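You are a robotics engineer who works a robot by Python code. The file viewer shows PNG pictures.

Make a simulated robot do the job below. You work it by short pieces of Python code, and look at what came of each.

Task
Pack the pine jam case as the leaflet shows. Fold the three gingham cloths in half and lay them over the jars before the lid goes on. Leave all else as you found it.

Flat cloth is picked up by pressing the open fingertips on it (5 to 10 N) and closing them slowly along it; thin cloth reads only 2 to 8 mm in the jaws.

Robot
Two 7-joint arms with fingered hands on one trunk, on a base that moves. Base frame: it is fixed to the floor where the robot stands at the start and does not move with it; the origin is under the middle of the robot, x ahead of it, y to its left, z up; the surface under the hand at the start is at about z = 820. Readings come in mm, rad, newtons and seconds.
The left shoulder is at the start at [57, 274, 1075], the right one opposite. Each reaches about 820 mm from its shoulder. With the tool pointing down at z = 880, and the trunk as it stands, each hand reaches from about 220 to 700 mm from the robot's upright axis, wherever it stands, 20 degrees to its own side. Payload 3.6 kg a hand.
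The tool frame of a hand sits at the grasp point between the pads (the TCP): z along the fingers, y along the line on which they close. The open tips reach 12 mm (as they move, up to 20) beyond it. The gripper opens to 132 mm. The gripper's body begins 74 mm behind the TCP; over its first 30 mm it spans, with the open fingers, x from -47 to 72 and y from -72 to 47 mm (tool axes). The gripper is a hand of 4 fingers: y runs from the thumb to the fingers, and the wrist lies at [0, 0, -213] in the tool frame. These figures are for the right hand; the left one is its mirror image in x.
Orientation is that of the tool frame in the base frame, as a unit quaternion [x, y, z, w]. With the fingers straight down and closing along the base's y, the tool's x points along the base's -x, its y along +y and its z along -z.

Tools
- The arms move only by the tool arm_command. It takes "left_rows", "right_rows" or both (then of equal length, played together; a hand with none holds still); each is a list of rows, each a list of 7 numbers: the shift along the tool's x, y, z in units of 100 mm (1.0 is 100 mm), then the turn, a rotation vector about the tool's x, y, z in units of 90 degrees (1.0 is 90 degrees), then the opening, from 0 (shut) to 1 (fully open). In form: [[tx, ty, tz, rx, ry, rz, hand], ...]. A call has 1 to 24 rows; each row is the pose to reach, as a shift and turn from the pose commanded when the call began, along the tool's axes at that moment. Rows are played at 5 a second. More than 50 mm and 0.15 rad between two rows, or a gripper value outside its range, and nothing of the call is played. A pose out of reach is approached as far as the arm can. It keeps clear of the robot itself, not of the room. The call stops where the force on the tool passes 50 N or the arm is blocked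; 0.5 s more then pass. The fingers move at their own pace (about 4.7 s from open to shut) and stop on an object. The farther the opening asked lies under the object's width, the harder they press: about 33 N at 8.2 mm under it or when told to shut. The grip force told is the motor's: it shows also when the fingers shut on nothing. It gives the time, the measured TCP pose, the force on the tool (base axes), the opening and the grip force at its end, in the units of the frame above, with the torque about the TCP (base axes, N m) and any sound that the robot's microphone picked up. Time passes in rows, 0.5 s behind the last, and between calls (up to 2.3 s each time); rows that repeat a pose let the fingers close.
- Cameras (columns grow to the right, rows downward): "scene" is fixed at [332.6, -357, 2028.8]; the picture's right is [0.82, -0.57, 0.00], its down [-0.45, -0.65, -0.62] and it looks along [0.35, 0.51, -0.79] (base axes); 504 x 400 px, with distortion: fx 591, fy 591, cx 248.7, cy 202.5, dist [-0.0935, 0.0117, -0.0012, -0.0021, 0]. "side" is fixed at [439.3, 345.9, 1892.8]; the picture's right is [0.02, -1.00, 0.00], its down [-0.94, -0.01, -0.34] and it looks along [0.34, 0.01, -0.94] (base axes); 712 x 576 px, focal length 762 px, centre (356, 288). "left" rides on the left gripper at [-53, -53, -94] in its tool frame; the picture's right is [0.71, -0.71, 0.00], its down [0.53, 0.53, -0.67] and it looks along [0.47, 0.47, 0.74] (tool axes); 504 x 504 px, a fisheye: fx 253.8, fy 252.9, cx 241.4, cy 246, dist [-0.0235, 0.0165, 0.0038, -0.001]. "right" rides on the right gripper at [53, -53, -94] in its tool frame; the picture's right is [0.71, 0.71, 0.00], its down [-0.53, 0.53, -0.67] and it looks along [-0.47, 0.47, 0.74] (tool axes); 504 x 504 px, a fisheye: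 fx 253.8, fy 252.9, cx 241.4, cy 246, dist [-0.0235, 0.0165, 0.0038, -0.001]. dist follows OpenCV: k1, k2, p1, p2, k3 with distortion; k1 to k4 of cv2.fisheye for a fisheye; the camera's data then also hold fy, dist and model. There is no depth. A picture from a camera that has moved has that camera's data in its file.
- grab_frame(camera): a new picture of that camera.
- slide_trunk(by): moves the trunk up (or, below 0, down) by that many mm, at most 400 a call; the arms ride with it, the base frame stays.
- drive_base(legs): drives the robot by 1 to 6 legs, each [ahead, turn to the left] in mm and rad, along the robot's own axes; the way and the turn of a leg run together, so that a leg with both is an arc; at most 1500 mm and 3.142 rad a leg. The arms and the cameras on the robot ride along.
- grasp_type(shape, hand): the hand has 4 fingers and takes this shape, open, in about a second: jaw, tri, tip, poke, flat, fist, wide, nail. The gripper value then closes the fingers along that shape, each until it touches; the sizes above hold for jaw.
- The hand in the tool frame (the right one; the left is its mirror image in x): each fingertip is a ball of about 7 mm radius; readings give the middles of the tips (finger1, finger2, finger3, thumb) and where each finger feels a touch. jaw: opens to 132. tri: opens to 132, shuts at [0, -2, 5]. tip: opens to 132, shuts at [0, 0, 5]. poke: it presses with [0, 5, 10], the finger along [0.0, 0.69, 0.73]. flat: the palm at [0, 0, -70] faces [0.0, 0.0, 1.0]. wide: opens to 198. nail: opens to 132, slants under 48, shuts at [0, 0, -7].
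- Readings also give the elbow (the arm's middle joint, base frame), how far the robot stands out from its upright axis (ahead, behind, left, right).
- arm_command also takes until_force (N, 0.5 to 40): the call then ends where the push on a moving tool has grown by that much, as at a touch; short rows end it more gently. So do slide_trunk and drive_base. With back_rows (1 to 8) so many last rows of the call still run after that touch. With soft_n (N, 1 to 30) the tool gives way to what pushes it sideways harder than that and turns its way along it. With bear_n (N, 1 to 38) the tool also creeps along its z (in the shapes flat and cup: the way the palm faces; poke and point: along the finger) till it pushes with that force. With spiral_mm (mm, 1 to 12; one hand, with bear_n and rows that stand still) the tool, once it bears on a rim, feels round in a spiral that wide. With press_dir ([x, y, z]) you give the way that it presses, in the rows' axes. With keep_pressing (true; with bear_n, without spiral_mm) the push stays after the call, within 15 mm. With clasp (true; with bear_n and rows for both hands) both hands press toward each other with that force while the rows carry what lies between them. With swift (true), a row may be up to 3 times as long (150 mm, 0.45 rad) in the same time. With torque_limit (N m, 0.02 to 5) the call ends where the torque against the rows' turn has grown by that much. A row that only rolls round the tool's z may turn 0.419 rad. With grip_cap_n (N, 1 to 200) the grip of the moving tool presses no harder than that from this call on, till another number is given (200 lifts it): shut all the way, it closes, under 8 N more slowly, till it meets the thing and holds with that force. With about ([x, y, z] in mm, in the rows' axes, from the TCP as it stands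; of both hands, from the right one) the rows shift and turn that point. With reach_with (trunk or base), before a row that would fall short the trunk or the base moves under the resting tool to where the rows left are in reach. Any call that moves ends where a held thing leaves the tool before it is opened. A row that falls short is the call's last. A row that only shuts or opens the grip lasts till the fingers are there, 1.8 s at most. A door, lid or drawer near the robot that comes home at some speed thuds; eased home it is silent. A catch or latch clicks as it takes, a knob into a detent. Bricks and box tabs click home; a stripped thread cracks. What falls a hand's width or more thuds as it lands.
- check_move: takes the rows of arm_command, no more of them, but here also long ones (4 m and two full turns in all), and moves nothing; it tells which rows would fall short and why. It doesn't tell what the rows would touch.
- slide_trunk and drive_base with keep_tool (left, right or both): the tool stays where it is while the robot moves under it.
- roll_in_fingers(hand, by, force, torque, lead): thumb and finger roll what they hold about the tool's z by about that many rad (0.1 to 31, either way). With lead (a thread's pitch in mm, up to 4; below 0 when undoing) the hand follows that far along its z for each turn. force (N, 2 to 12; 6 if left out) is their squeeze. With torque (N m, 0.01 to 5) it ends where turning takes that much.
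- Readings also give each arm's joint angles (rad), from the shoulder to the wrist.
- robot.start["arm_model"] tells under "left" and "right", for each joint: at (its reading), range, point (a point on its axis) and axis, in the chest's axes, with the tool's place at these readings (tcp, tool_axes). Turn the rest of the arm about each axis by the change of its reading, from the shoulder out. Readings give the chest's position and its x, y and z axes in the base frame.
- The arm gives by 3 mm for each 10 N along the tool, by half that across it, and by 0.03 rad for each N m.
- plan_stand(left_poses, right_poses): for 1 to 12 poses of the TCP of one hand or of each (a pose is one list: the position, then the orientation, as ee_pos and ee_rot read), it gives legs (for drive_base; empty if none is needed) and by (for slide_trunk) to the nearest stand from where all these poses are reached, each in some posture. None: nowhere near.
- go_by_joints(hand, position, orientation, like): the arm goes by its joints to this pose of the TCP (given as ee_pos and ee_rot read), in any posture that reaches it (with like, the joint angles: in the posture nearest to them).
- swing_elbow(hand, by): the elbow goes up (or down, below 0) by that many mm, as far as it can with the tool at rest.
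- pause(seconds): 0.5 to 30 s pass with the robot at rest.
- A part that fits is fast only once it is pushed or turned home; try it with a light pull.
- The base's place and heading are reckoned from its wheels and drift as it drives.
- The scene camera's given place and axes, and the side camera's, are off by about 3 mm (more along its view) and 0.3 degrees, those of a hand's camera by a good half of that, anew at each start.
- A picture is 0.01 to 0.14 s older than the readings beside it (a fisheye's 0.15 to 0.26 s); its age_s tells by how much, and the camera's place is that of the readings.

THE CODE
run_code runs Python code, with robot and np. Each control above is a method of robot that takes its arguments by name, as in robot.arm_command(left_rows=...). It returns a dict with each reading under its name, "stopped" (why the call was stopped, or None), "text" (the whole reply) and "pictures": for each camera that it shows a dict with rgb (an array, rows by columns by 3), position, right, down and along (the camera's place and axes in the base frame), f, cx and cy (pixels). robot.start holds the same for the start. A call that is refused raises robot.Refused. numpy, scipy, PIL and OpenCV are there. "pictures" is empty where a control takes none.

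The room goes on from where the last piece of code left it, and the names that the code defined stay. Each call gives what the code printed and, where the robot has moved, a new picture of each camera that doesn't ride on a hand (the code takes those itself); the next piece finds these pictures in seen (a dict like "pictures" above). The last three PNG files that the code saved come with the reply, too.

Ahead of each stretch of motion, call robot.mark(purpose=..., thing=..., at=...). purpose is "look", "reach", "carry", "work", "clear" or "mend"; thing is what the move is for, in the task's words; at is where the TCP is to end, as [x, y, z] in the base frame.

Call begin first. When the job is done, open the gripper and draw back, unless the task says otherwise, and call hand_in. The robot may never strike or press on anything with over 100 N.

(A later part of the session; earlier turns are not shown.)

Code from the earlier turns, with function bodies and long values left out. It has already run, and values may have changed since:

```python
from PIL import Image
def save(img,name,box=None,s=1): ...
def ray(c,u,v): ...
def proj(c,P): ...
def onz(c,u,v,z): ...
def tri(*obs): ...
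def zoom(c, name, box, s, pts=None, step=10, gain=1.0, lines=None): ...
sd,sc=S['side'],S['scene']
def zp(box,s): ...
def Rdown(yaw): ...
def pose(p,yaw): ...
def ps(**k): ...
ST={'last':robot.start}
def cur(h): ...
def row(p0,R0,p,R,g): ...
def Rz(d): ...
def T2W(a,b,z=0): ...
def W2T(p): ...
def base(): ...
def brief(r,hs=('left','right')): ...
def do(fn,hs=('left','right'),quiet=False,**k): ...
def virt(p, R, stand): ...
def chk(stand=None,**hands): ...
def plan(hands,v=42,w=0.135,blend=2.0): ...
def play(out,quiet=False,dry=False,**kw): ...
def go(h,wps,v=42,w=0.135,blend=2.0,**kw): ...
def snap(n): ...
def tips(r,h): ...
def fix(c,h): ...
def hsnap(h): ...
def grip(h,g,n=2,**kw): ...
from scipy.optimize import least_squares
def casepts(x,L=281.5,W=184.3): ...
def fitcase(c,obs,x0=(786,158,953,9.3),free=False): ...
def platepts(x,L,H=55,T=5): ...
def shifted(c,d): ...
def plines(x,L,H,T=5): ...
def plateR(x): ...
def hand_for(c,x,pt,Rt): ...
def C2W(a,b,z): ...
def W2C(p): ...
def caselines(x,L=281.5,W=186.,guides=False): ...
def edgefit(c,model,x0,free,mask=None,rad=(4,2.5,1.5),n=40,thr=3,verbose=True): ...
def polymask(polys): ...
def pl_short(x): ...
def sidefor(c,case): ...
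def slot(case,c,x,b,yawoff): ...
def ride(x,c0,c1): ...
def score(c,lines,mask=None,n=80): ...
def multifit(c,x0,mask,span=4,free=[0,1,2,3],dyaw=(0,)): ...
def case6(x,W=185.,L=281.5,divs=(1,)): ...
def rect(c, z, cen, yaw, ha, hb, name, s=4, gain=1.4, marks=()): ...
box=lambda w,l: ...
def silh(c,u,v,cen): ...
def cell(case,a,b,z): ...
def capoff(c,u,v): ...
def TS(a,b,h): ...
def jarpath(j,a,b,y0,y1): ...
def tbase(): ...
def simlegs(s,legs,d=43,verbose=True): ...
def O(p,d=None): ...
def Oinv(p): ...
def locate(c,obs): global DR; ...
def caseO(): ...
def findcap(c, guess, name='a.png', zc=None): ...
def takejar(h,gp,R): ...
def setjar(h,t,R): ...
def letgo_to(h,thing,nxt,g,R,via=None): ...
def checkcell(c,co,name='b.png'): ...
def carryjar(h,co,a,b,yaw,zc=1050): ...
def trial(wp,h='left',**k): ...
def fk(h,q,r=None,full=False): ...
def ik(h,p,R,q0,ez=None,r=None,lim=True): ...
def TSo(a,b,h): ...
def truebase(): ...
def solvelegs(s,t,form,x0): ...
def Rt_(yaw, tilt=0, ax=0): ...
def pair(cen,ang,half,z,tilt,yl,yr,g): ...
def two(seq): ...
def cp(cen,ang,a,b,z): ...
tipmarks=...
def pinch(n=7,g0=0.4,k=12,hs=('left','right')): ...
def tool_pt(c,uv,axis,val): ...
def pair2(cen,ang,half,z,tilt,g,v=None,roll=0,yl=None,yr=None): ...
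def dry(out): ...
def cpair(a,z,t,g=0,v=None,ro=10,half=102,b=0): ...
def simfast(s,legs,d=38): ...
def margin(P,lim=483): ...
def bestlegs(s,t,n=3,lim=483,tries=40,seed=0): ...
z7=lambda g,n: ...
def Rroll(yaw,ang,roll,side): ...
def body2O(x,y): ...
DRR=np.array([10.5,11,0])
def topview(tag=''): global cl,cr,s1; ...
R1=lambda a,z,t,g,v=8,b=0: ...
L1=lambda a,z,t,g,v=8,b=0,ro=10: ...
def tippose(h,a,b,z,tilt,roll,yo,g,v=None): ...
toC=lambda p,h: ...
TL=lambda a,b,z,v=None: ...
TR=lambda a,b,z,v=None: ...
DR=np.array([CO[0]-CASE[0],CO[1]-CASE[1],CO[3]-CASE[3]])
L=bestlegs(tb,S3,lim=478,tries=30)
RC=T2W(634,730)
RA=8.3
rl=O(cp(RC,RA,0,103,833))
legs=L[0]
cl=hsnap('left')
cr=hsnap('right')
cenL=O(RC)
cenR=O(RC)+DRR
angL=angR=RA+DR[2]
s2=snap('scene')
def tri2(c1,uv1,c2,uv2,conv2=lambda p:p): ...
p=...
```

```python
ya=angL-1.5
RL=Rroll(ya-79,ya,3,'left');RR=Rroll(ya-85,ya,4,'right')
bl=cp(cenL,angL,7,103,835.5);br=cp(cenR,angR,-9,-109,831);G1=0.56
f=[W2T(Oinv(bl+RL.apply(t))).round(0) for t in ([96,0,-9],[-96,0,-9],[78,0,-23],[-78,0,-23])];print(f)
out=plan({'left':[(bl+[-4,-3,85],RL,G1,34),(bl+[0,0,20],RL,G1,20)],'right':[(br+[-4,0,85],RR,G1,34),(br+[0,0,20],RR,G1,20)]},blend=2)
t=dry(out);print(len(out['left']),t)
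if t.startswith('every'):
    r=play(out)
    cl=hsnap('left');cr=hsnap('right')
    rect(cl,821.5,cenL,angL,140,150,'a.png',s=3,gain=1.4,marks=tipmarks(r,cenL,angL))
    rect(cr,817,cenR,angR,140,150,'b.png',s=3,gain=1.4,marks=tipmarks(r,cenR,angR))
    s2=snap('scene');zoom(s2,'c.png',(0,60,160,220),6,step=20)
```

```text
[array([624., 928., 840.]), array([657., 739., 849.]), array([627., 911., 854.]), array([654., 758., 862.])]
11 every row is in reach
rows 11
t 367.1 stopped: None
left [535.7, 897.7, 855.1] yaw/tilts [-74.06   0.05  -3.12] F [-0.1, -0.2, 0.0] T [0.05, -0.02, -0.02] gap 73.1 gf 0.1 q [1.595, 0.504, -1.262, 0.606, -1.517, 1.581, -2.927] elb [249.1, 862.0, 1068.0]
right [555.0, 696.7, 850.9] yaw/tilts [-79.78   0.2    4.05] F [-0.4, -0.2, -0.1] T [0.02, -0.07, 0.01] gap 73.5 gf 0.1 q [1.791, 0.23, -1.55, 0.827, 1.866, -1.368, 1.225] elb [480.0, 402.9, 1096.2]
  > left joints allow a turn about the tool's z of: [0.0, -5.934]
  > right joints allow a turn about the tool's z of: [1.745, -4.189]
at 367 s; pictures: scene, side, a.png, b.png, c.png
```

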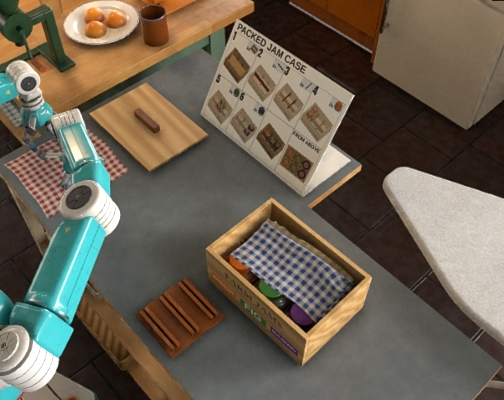

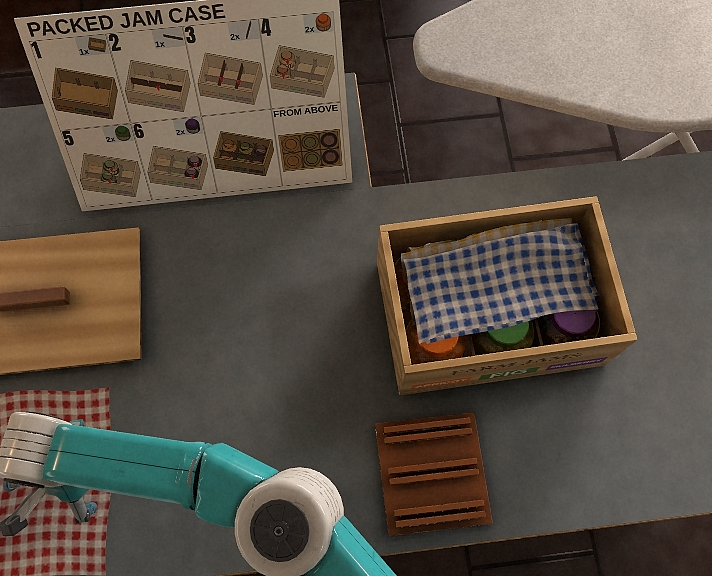

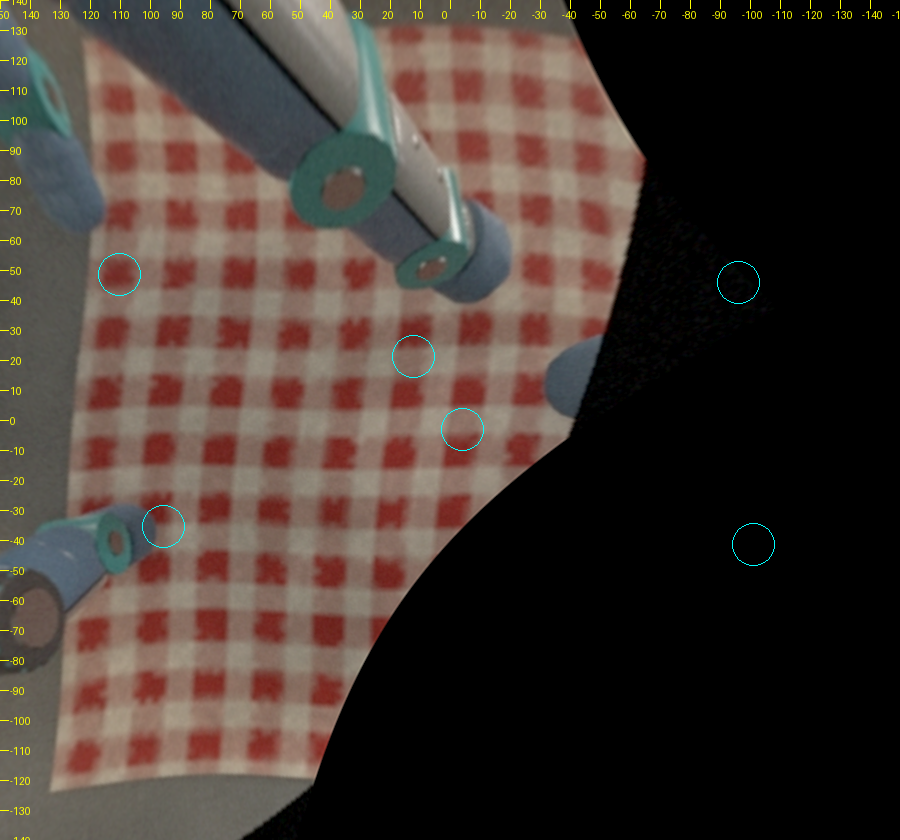

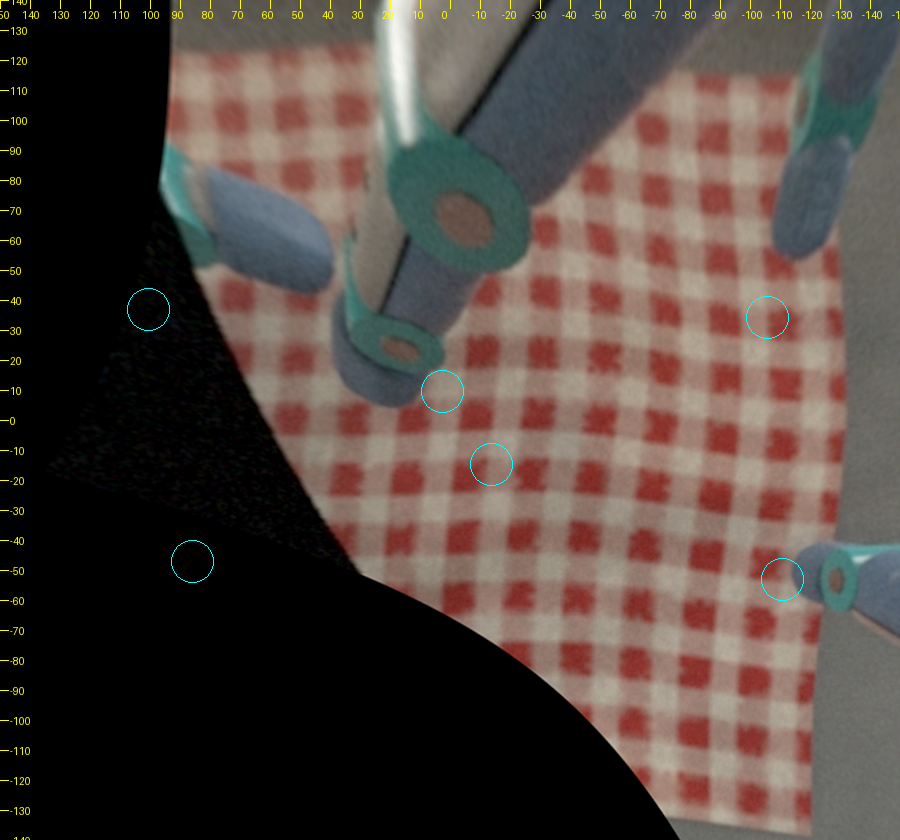

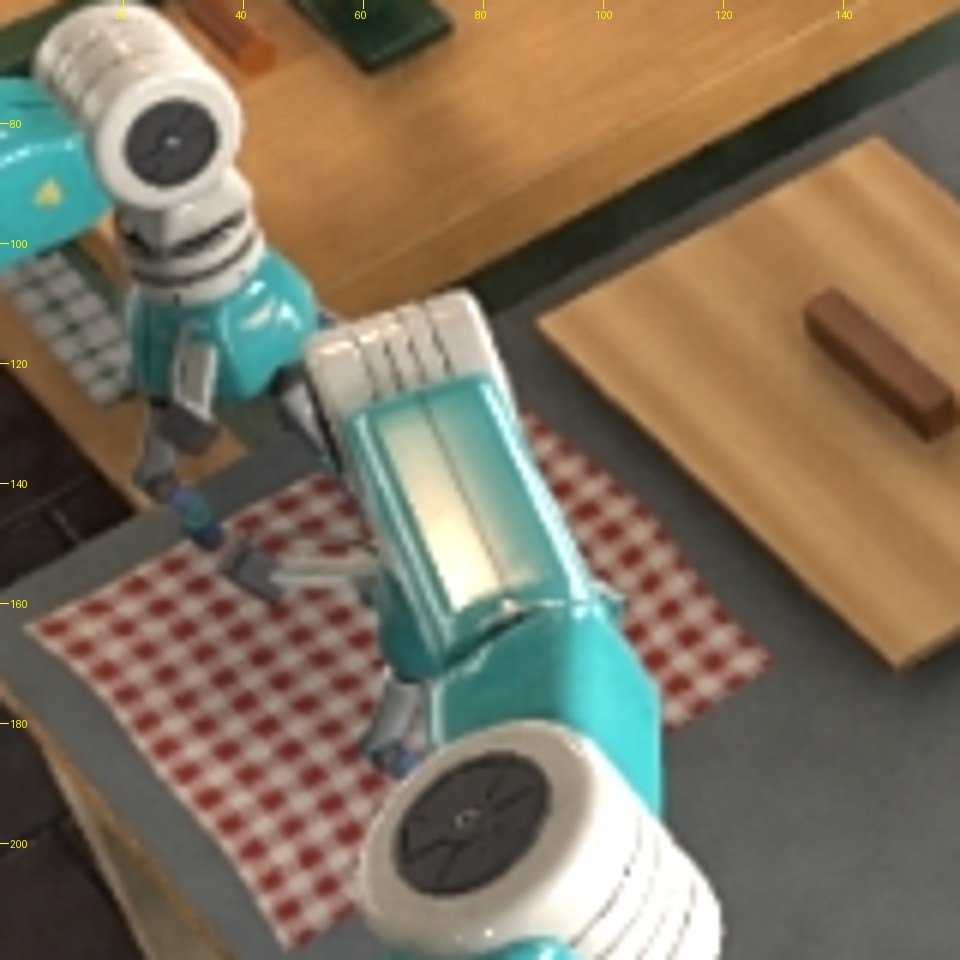

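```python
bl=cp(cenL,angL,7,99.5,836.5);br=cp(cenR,angR,-9,-107,832)
r=play(plan({'left':[(bl,RL,G1,12)],'right':[(br,RR,G1,12)]},blend=1))
robot.mark(purpose='work',thing='red gingham cloth',at=[float(x) for x in bl])
r=do(robot.arm_command,left_rows=z7(G1,5)+z7(0.39,3),right_rows=z7(G1,5)+z7(0.39,3),bear_n=9,grip_cap_n=7)
ST['g_left']=ST['g_right']=0.39
print(r['left_fingertips'],r['right_fingertips'])
cl=hsnap('left');cr=hsnap('right')
rect(cl,821.5,cenL,angL,140,150,'a.png',s=3,gain=1.4,marks=tipmarks(r,cenL,angL))
rect(cr,817,cenR,angR,140,150,'b.png',s=3,gain=1.4,marks=tipmarks(r,cenR,angR))
Image.fromarray(np.hstack([cl['rgb'],cr['rgb']])).resize((1512,756),Image.BICUBIC).save('h.png')
```

```text
rows 3
t 368.1 stopped: None
left [537.3, 893.9, 836.6] yaw/tilts [-74.07  -0.22  -2.75] F [0.1, 0.0, 0.1] T [0.02, 0.01, -0.02] gap 73.1 gf 0.1 q [1.569, 0.497, -1.269, 0.627, -1.529, 1.545, -2.908] elb [249.1, 862.0, 1058.1]
right [554.2, 697.7, 831.6] yaw/tilts [-79.78   0.19   3.89] F [-0.1, -0.6, -0.3] T [0.09, -0.02, 0.0] gap 73.5 gf 0.1 q [1.759, 0.213, -1.555, 0.817, 1.843, -1.344, 1.225] elb [479.2, 405.0, 1084.2]
  > left joints allow a turn about the tool's z of: [0.0, -5.934]
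  > right joints allow a turn about the tool's z of: [1.745, -4.189]
t 370.8 stopped: stopped in row 8 (right hand): the held thing left the tool; the commanded pose is now the measured one
left [535.0, 893.3, 831.7] yaw/tilts [-73.89   0.21  -3.14] F [-1.0, -1.1, 2.0] T [0.02, 0.06, 0.0] gap 41.7 gf 4.8 q [1.56, 0.489, -1.271, 0.613, -1.524, 1.548, -2.915] elb [250.2, 861.0, 1054.9]
right [550.5, 698.8, 828.8] yaw/tilts [-79.81   1.17   3.96] F [-0.7, -1.5, 3.6] T [0.06, -0.01, 0.04] gap 49.1 gf 0.0 q [1.751, 0.201, -1.543, 0.796, 1.848, -1.354, 1.211] elb [477.0, 408.0, 1080.0]
  > left_mean force: [-1.32, 0.47, 6.75]
  > right_mean force: [-0.64, -1.36, 7.08]
  > left joints allow a turn about the tool's z of: [0.0, -5.934]
  > right joints allow a turn about the tool's z of: [1.745, -4.189]
  > stopped in row 8 (right hand): the held thing left the tool; the commanded pose is now the measured one
[[-82.8, 0.5, 0.5], [-0.1, 21.1, 3.1], [77.1, 0.0, 2.4], [-0.2, -24.9, 4.1]] [[93.7, 0.0, -7.8], [0.2, 28.3, 3.8], [-94.7, -0.2, -8.3], [0.8, -32.5, 4.9]]
at 371 s; pictures: scene, side, a.png, b.png, h.png
```

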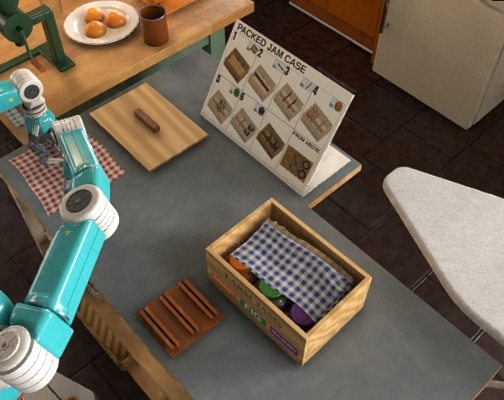

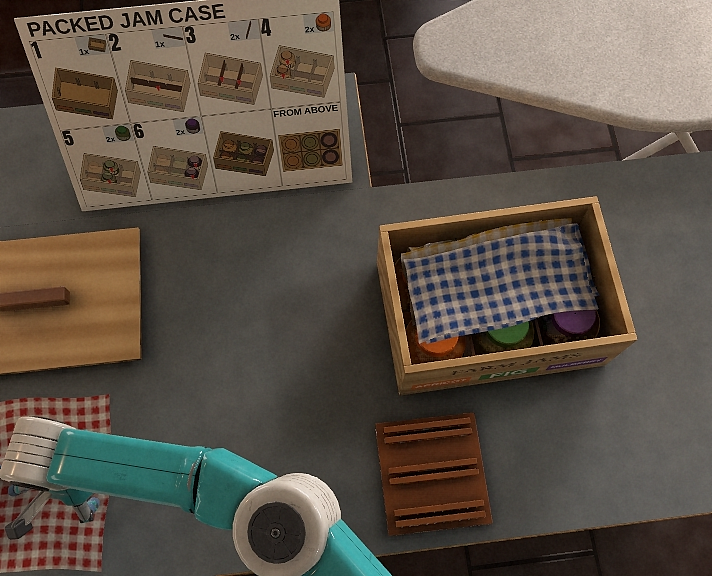

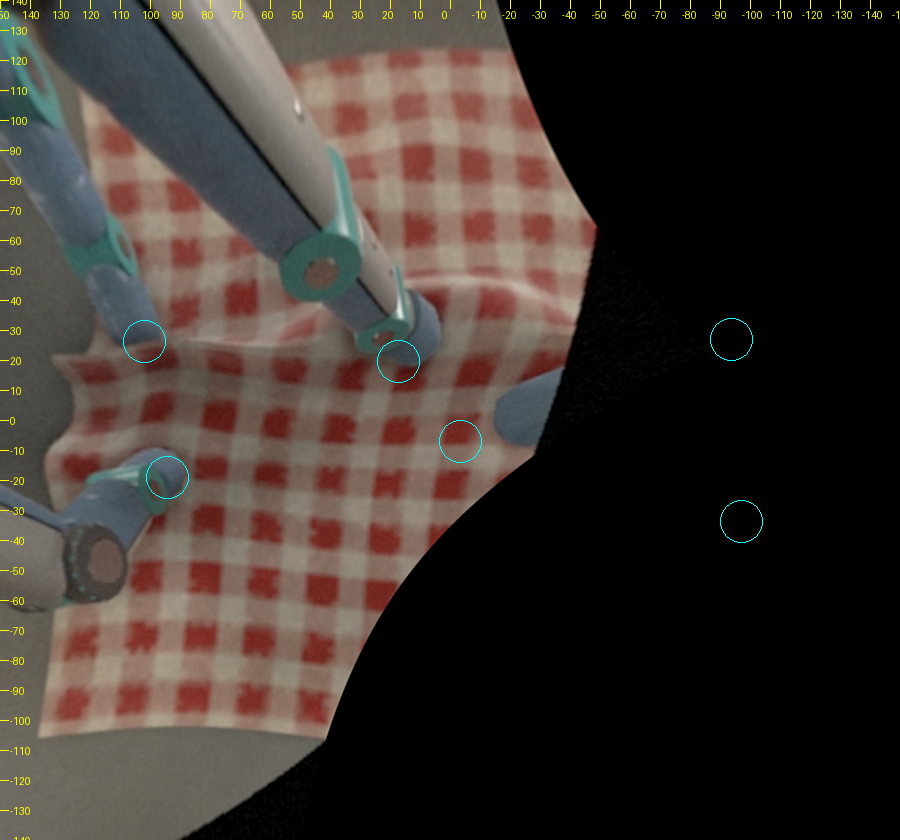

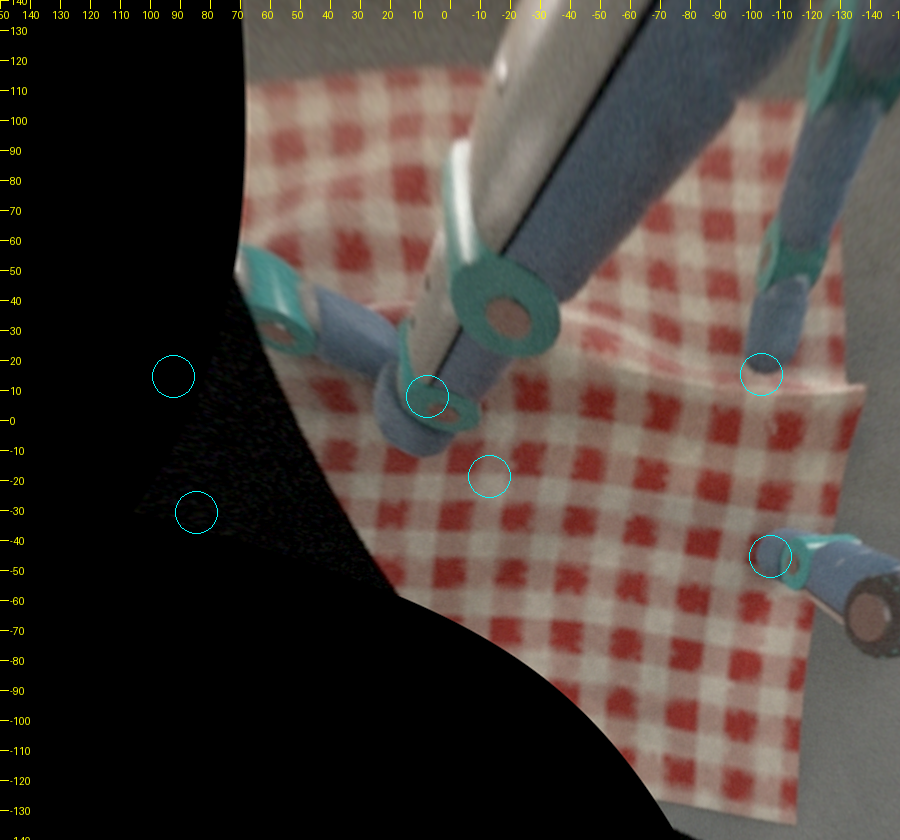

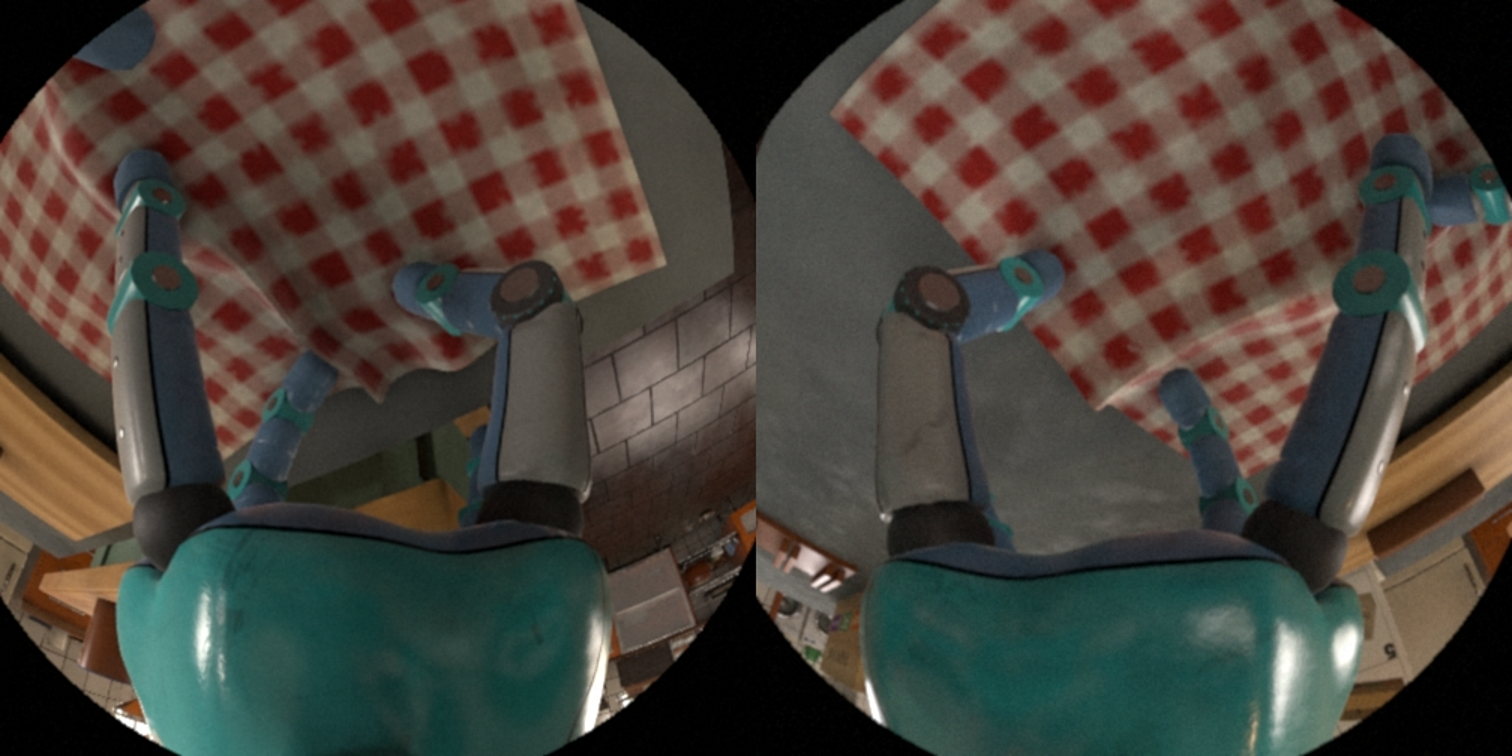

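```python
r=do(robot.arm_command,left_rows=z7(0.30,1)+z7(0.22,1)+z7(0.14,3),right_rows=z7(0.32,1)+z7(0.22,1)+z7(0.14,3),bear_n=7,grip_cap_n=5)
ST['g_left']=ST['g_right']=0.14
print(r['left_fingertips'],r['right_fingertips'])
def clothview(zl=821.5,zr=817):
    global cl,cr
    cl=hsnap('left');cr=hsnap('right');r=ST['last']
    rect(cl,zl,cenL,angL,140,150,'a.png',s=3,gain=1.4,marks=tipmarks(r,cenL,angL))
    rect(cr,zr,cenR,angR,140,150,'b.png',s=3,gain=1.4,marks=tipmarks(r,cenR,angR))
    Image.fromarray(np.hstack([cl['rgb'][20:350,60:440],cr['rgb'][20:350,60:440]])).resize((1520,660),Image.BICUBIC).save('h.png')
clothview()
```

```text
t 373.8 stopped: None
left [533.8, 893.0, 831.5] yaw/tilts [-73.89   0.28  -3.23] F [-4.3, -1.5, 7.3] T [0.01, 0.19, -0.01] gap 29.6 gf 5.3 q [1.56, 0.485, -1.271, 0.604, -1.524, 1.55, -2.92] elb [250.0, 859.8, 1055.0]
right [548.8, 699.1, 828.0] yaw/tilts [-79.82   1.31   3.79] F [-3.2, -0.8, 5.9] T [-0.12, 0.08, -0.01] gap 30.3 gf 5.2 q [1.747, 0.195, -1.543, 0.789, 1.848, -1.356, 1.211] elb [476.0, 409.0, 1078.9]
  > left_mean force: [-2.32, -1.06, 6.72]
  > right_mean force: [-3.75, -1.45, 6.61]
  > right_touch: [-, -, [-82.1, 0.1, 7.5], -]
  > left joints allow a turn about the tool's z of: [0.0, -5.934]
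  > right joints allow a turn about the tool's z of: [1.745, -4.189]
[[-80.8, 0.2, 2.6], [-0.6, 13.2, 1.1], [82.0, 0.2, 0.9], [0.2, -20.4, 4.2]] [[79.5, 0.3, 2.4], [-0.5, 15.3, 3.2], [-80.8, 0.1, 0.4], [0.7, -19.1, 3.8]]
at 375 s; pictures: scene, side, a.png, b.png, h.png
```

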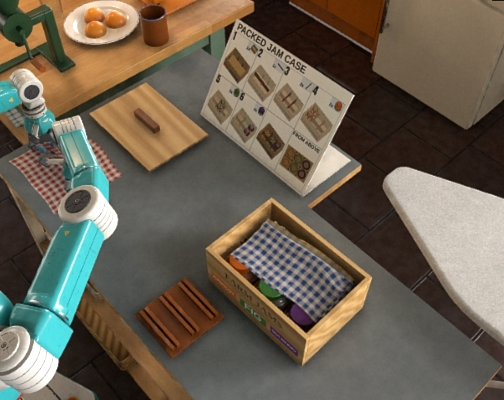

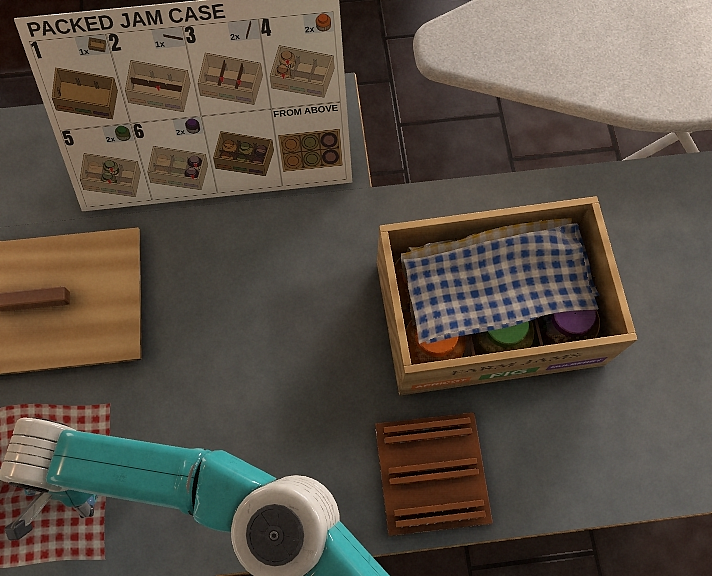

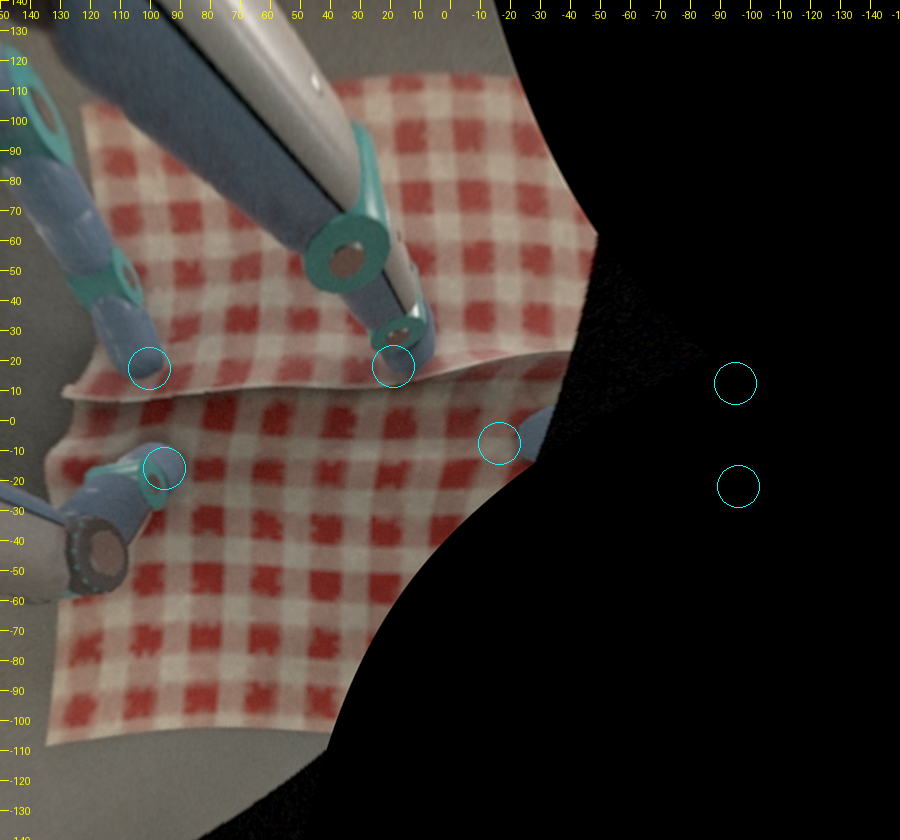

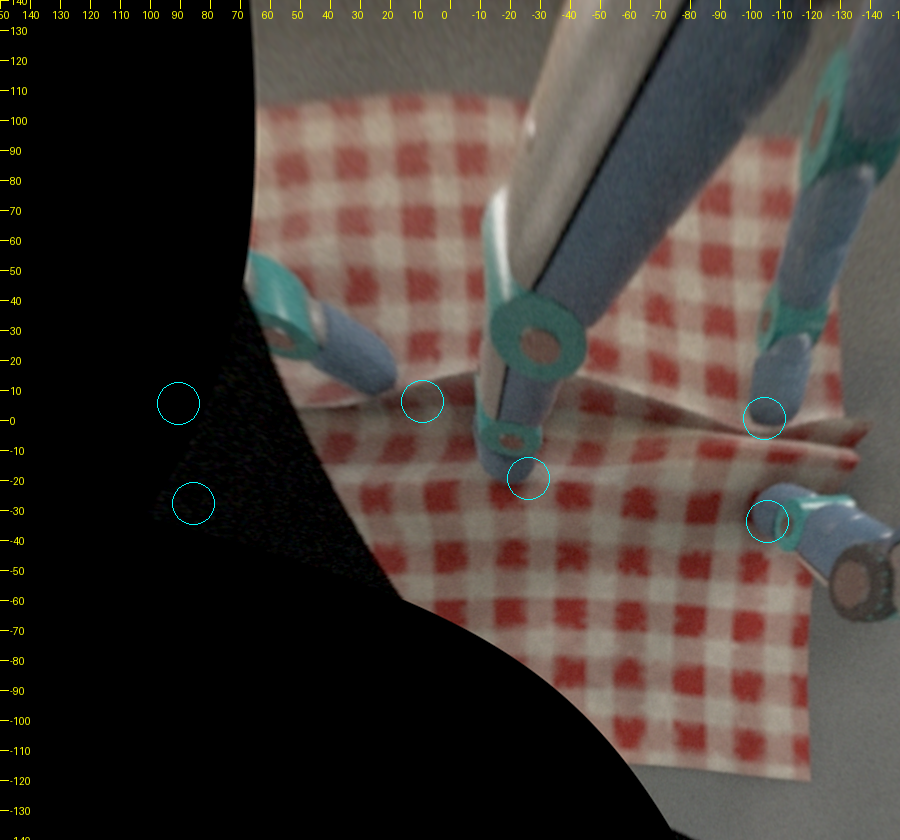

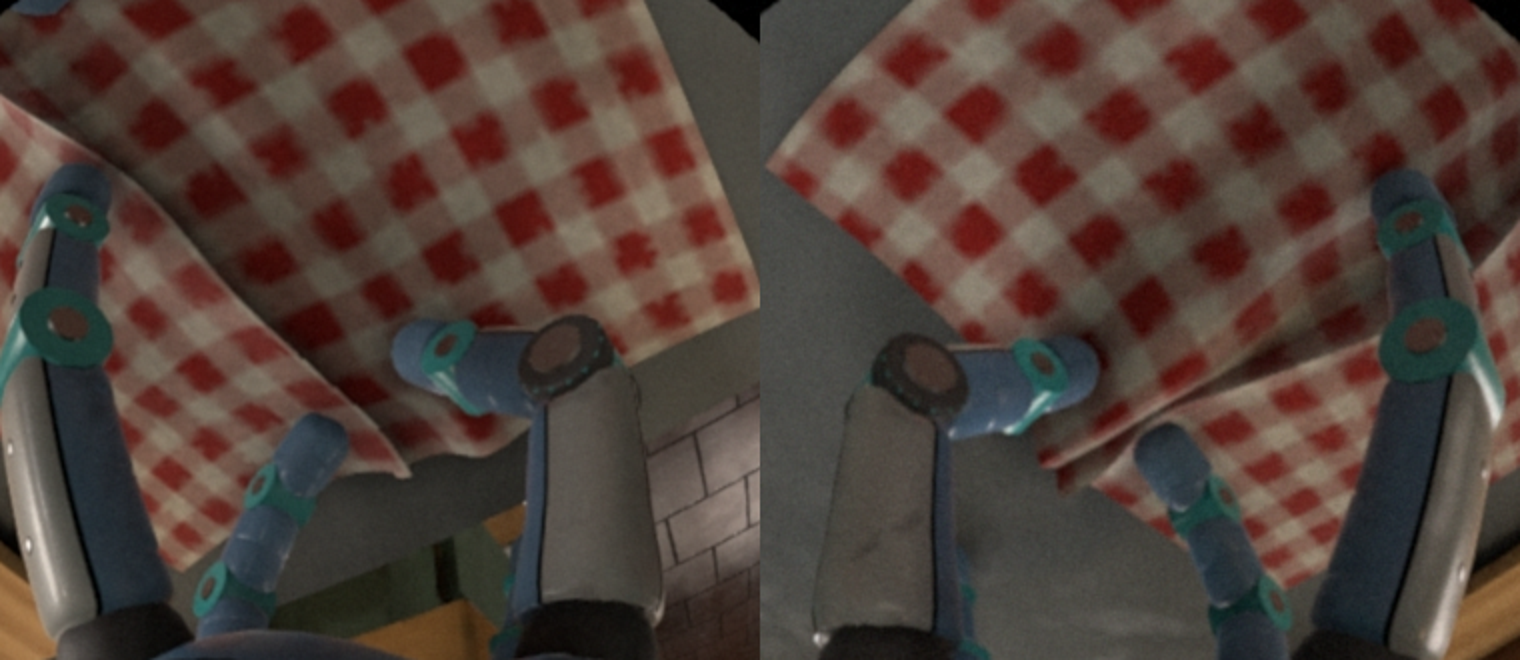

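```python
r=do(robot.arm_command,left_rows=z7(0,4),right_rows=z7(0,4),bear_n=4,grip_cap_n=10)
ST['g_left']=ST['g_right']=0
print(r['left_fingertips'],r['right_fingertips'])
clothview()
```

```text
t 379.0 stopped: None
left [535.8, 893.6, 831.5] yaw/tilts [-73.9   -0.11  -3.09] F [0.5, 0.0, 4.6] T [0.03, -0.04, -0.01] gap 15.9 gf 10.0 q [1.56, 0.492, -1.271, 0.62, -1.527, 1.541, -2.911] elb [249.2, 861.9, 1055.2]
right [550.4, 699.4, 827.1] yaw/tilts [-79.81   1.17   3.96] F [-2.0, -0.6, 4.6] T [0.01, 0.06, 0.0] gap 13.3 gf 9.6 q [1.747, 0.197, -1.543, 0.792, 1.843, -1.351, 1.213] elb [477.0, 407.9, 1079.2]
  > left_mean force: [0.46, -0.01, 3.98]
  > right_mean force: [-1.9, -0.54, 3.32]
  > right_touch: [-, -, [-85.2, -0.4, 4.9], -]
  > left joints allow a turn about the tool's z of: [0.0, -5.934]
  > right joints allow a turn about the tool's z of: [1.745, -4.189]
[[-76.4, 0.2, 4.5], [0.2, 5.8, 1.7], [76.1, -0.3, 2.6], [-0.5, -10.3, 3.4]] [[80.7, 0.0, 2.1], [0.0, 5.0, 1.4], [-86.0, 0.4, -1.4], [-0.4, -9.8, 3.1]]
at 379 s; pictures: scene, side, a.png, b.png, h.png
```

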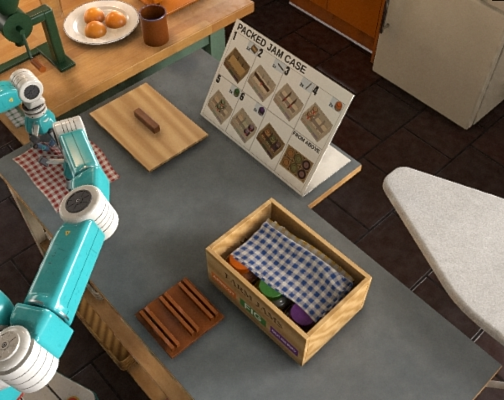

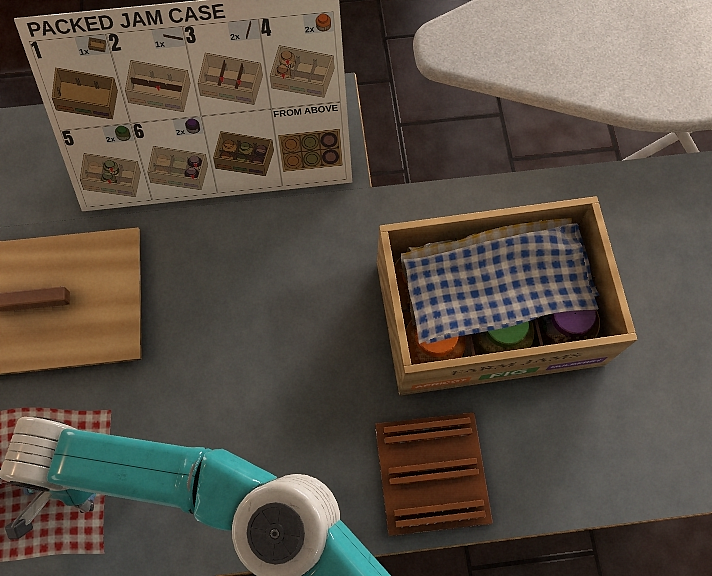

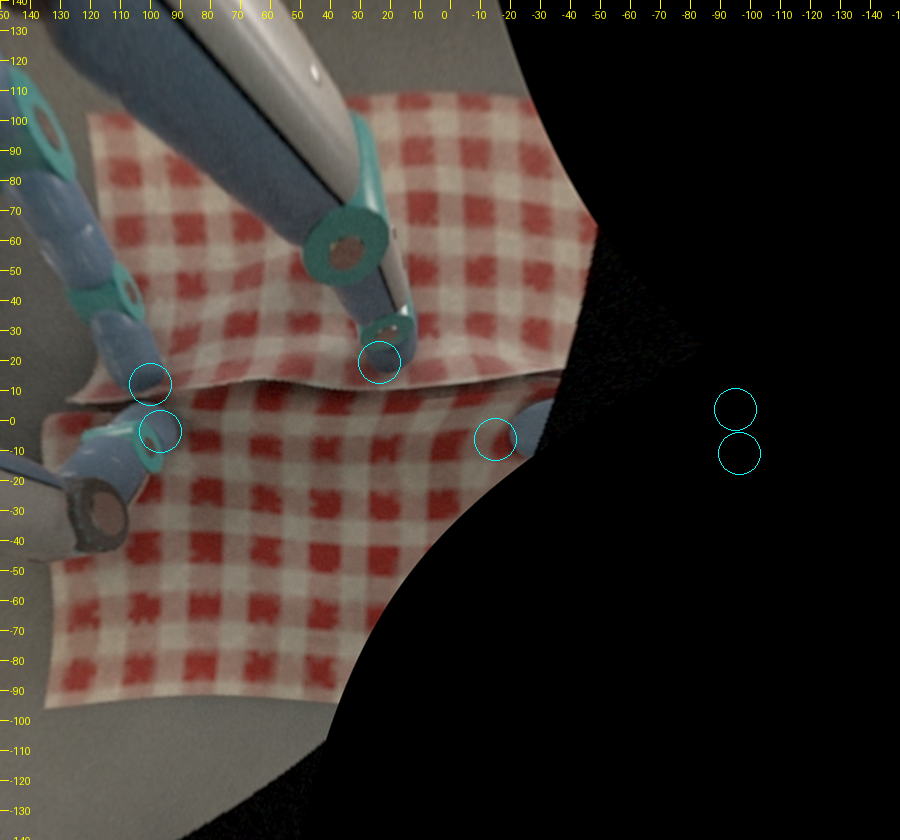

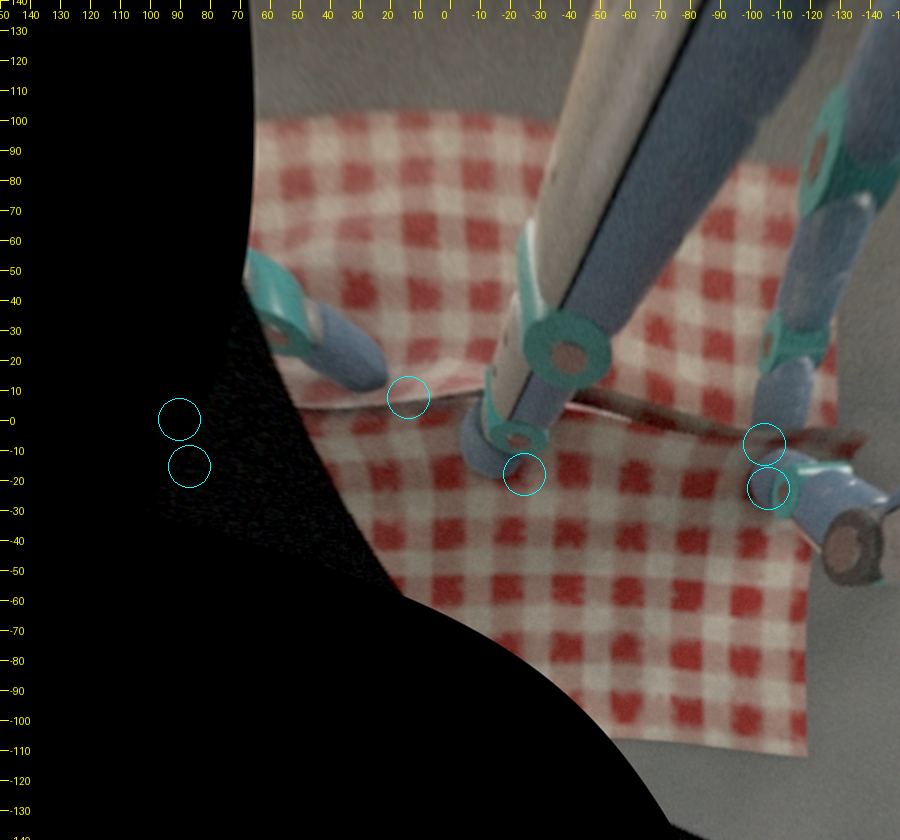

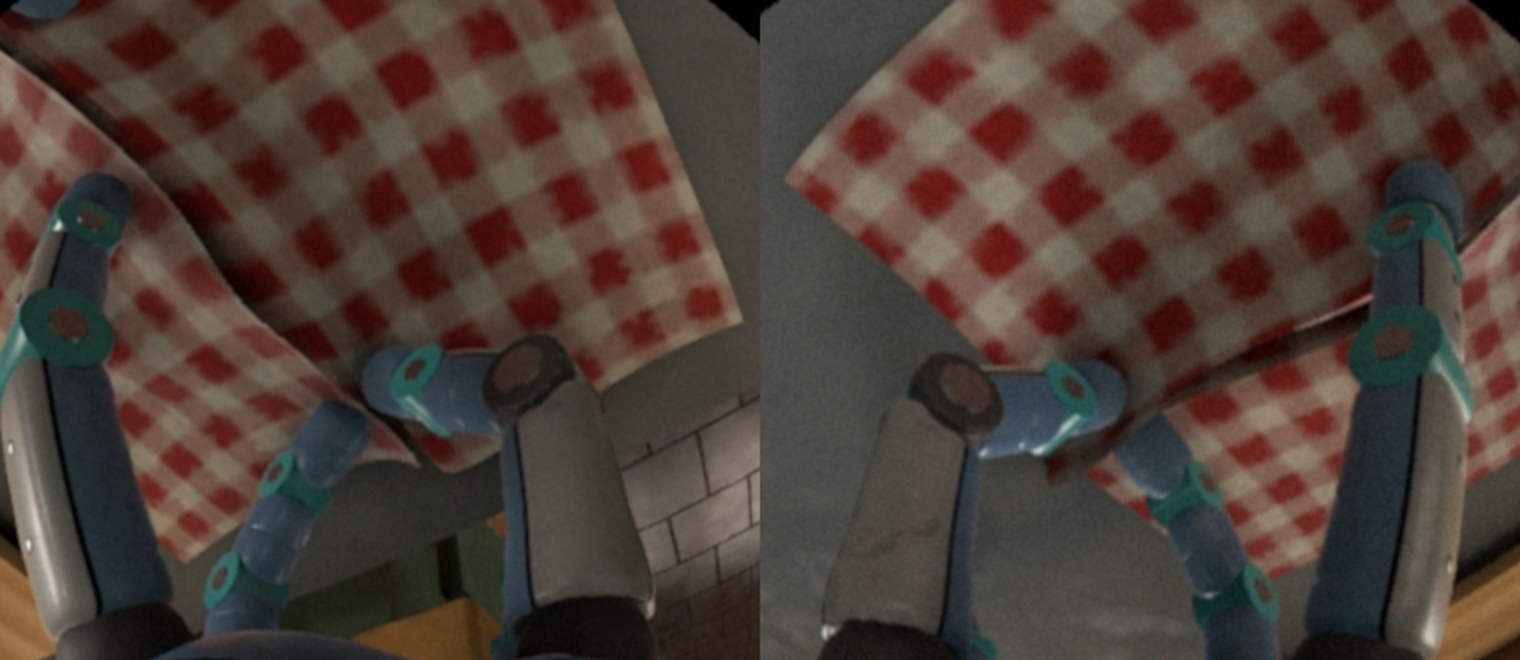

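```python
DRV=[((212.26,-22.16,-0.5),[[-306.64,-0.045],[91.84,1.1417],[200.95,-0.8087]],(137.27,151.93,14.57)),
     ((140.88,151.68,15.52),[[52,-0.410]],(191.97,173.14,-8.31)),
     ((192.5,172.18,-8.31),[[-316.05,0.1525],[116.14,1.1879],[222.43,-0.8288]],(120.88,410.6,21.19))]
def simI(s,legs,q):
    d,e,k=q;a,b,h=s[0],s[1],np.radians(s[2]);out=[];n=24
    for L,t in legs:
        hh=h+t*(np.arange(n)+.5)/n;f=(L*k-e*abs(t))/n;l=-d*t/n
        aa=a+np.cumsum(f*np.cos(hh)-l*np.sin(hh));bb=b+np.cumsum(f*np.sin(hh)+l*np.cos(hh))
        out.append(np.c_[aa,bb,hh+t/n/2]);a,b,h=aa[-1],bb[-1],h+t
    return np.vstack(out)
for fix_ in ('d','de','dek'):
    F=lambda x:np.concatenate([simI(s,l,(x[0],x[1] if 'e' in fix_ else 0,x[2] if 'k' in fix_ else 1))[-1,:2]-np.array(t[:2]) for s,l,t in DRV])
    o=least_squares(F,[38,0,1.]);print(fix_,o.x.round(3),o.fun.round(1))
```

```text
d [13.33  0.    1.  ] [ -3.8  -1.8   0.1 -12.6   1.1  -9.4]
de [17.09 -2.57  1.  ] [  0.5  -0.2   1.  -11.    5.6  -8.2]
dek [38.5  -2.73  1.06] [-3.3  4.5  3.6 -2.1  2.7 -4.4]
at 379 s; pictures: none, as the robot has not moved
```

```python
Q=(25,-2,1.025)
def simfast(s,legs,d=None): return simI(s,legs,Q)
tb=truebase();print(tb)
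S4=(186,165,-8)
L=bestlegs(tb,S4,lim=478,tries=30)
for l in L:
    for q in ((13.3,0,1),(38.5,-2.7,1.06)):
        P=simI(tb,l,q);print('  ',P[-1,:2].round(0),margin(P,483).min().round(0),end='')
    print()
hd=np.degrees(base()[2])
fr=Rz(-S4[2]).apply([803-175-S4[0],46-S4[1],0]);angB=1.4-S4[2];print(fr,angB)
DRR=np.array([4.,9,0])
pl=cur('left')[0];pr=cur('right')[0]-DRR;c0=(pl+pr)/2;a0=np.degrees(np.arctan2(-(pl-pr)[0],(pl-pr)[1]));sep=np.linalg.norm((pl-pr)[:2]);print(c0,a0,sep)
cB=body2O(fr[0],fr[1]);H=sep/2+0.5
seq=[pair2(c0+[-2,0,0],a0,H,853,0,0,8,roll=5,yl=-78,yr=-84),pair2(c0+[-8,-8,0],a0+1,H,935,0,0,20,roll=10,yl=-79),pair2(c0*.75+cB*.25,a0+9,H,985,0,0,26,roll=10,yl=-82),pair2(cB,hd+angB,H,1000,0,0,30,roll=10)]
out=plan(two(seq),blend=2);t=dry(out);print(len(out['left']),t)
```

```text
[120.99 410.69  21.19]
901 [(-224, -46), (245, -41), (147, 59)] margin 1.6
1080 [(-294, -72), (48, -26), (438, 68)] margin 0.0
   [181. 168.] 11.0   [189. 162.] 4.0
   [181. 168.] 1.0   [189. 162.] -5.0
[454.26 -56.33   0.  ] 9.4
[541.1 792.  829.3] 2.9861479433805505 203.47628854488187
19 every row is in reach
at 379 s; pictures: scene, side
```

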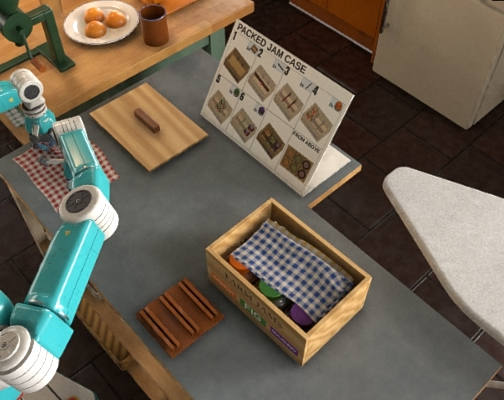

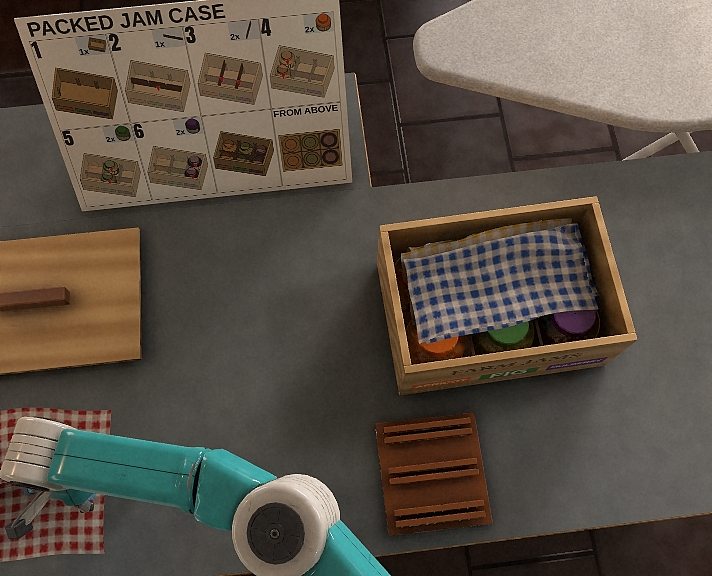

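```python
robot.mark(purpose='carry',thing='red gingham cloth',at=[float(x) for x in seq[-1][0][0]])
r=play(out,grip_cap_n=22);print(r['left_fingertips'],r['right_fingertips'])
cl=hsnap('left');cr=hsnap('right')
Image.fromarray(np.hstack([cl['rgb'],cr['rgb']])).resize((1512,756),Image.BICUBIC).save('h.png')
s2=snap('scene');zoom(s2,'c.png',(0,110,200,310),5,step=20,gain=1.3)
s1=snap('side');zoom(s1,'a.png',(20,360,300,576),4,step=20,gain=1.3)
```

```text
rows 19
t 383.2 stopped: None
left [433.8, 662.5, 997.2] yaw/tilts [-48.64  -5.72  -8.  ] F [0.1, -0.3, 0.1] T [0.06, -0.01, -0.02] gap 14.0 gf 21.3 q [1.77, 0.709, -1.108, 1.667, -1.314, 1.6, -1.517] elb [214.0, 893.1, 1143.9]
right [560.0, 507.3, 997.9] yaw/tilts [-48.85   5.99   7.64] F [0.0, -0.1, -0.5] T [0.02, 0.02, 0.01] gap 12.6 gf 21.8 q [1.81, 0.97, -1.293, 1.6, 1.991, -1.559, 0.801] elb [539.0, 195.1, 1167.0]
  > left joints allow a turn about the tool's z of: [1.396, -5.411]
  > right joints allow a turn about the tool's z of: [2.793, -3.84]
[[-75.9, -0.3, 2.7], [0.5, 3.9, 0.3], [75.1, 0.1, 4.8], [0.4, -7.9, 1.7]] [[75.3, -0.2, 4.7], [-0.3, 3.7, -0.3], [-84.7, 0.2, -0.4], [0.3, -7.5, 2.7]]
at 386 s; pictures: scene, side, h.png, c.png, a.png
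```

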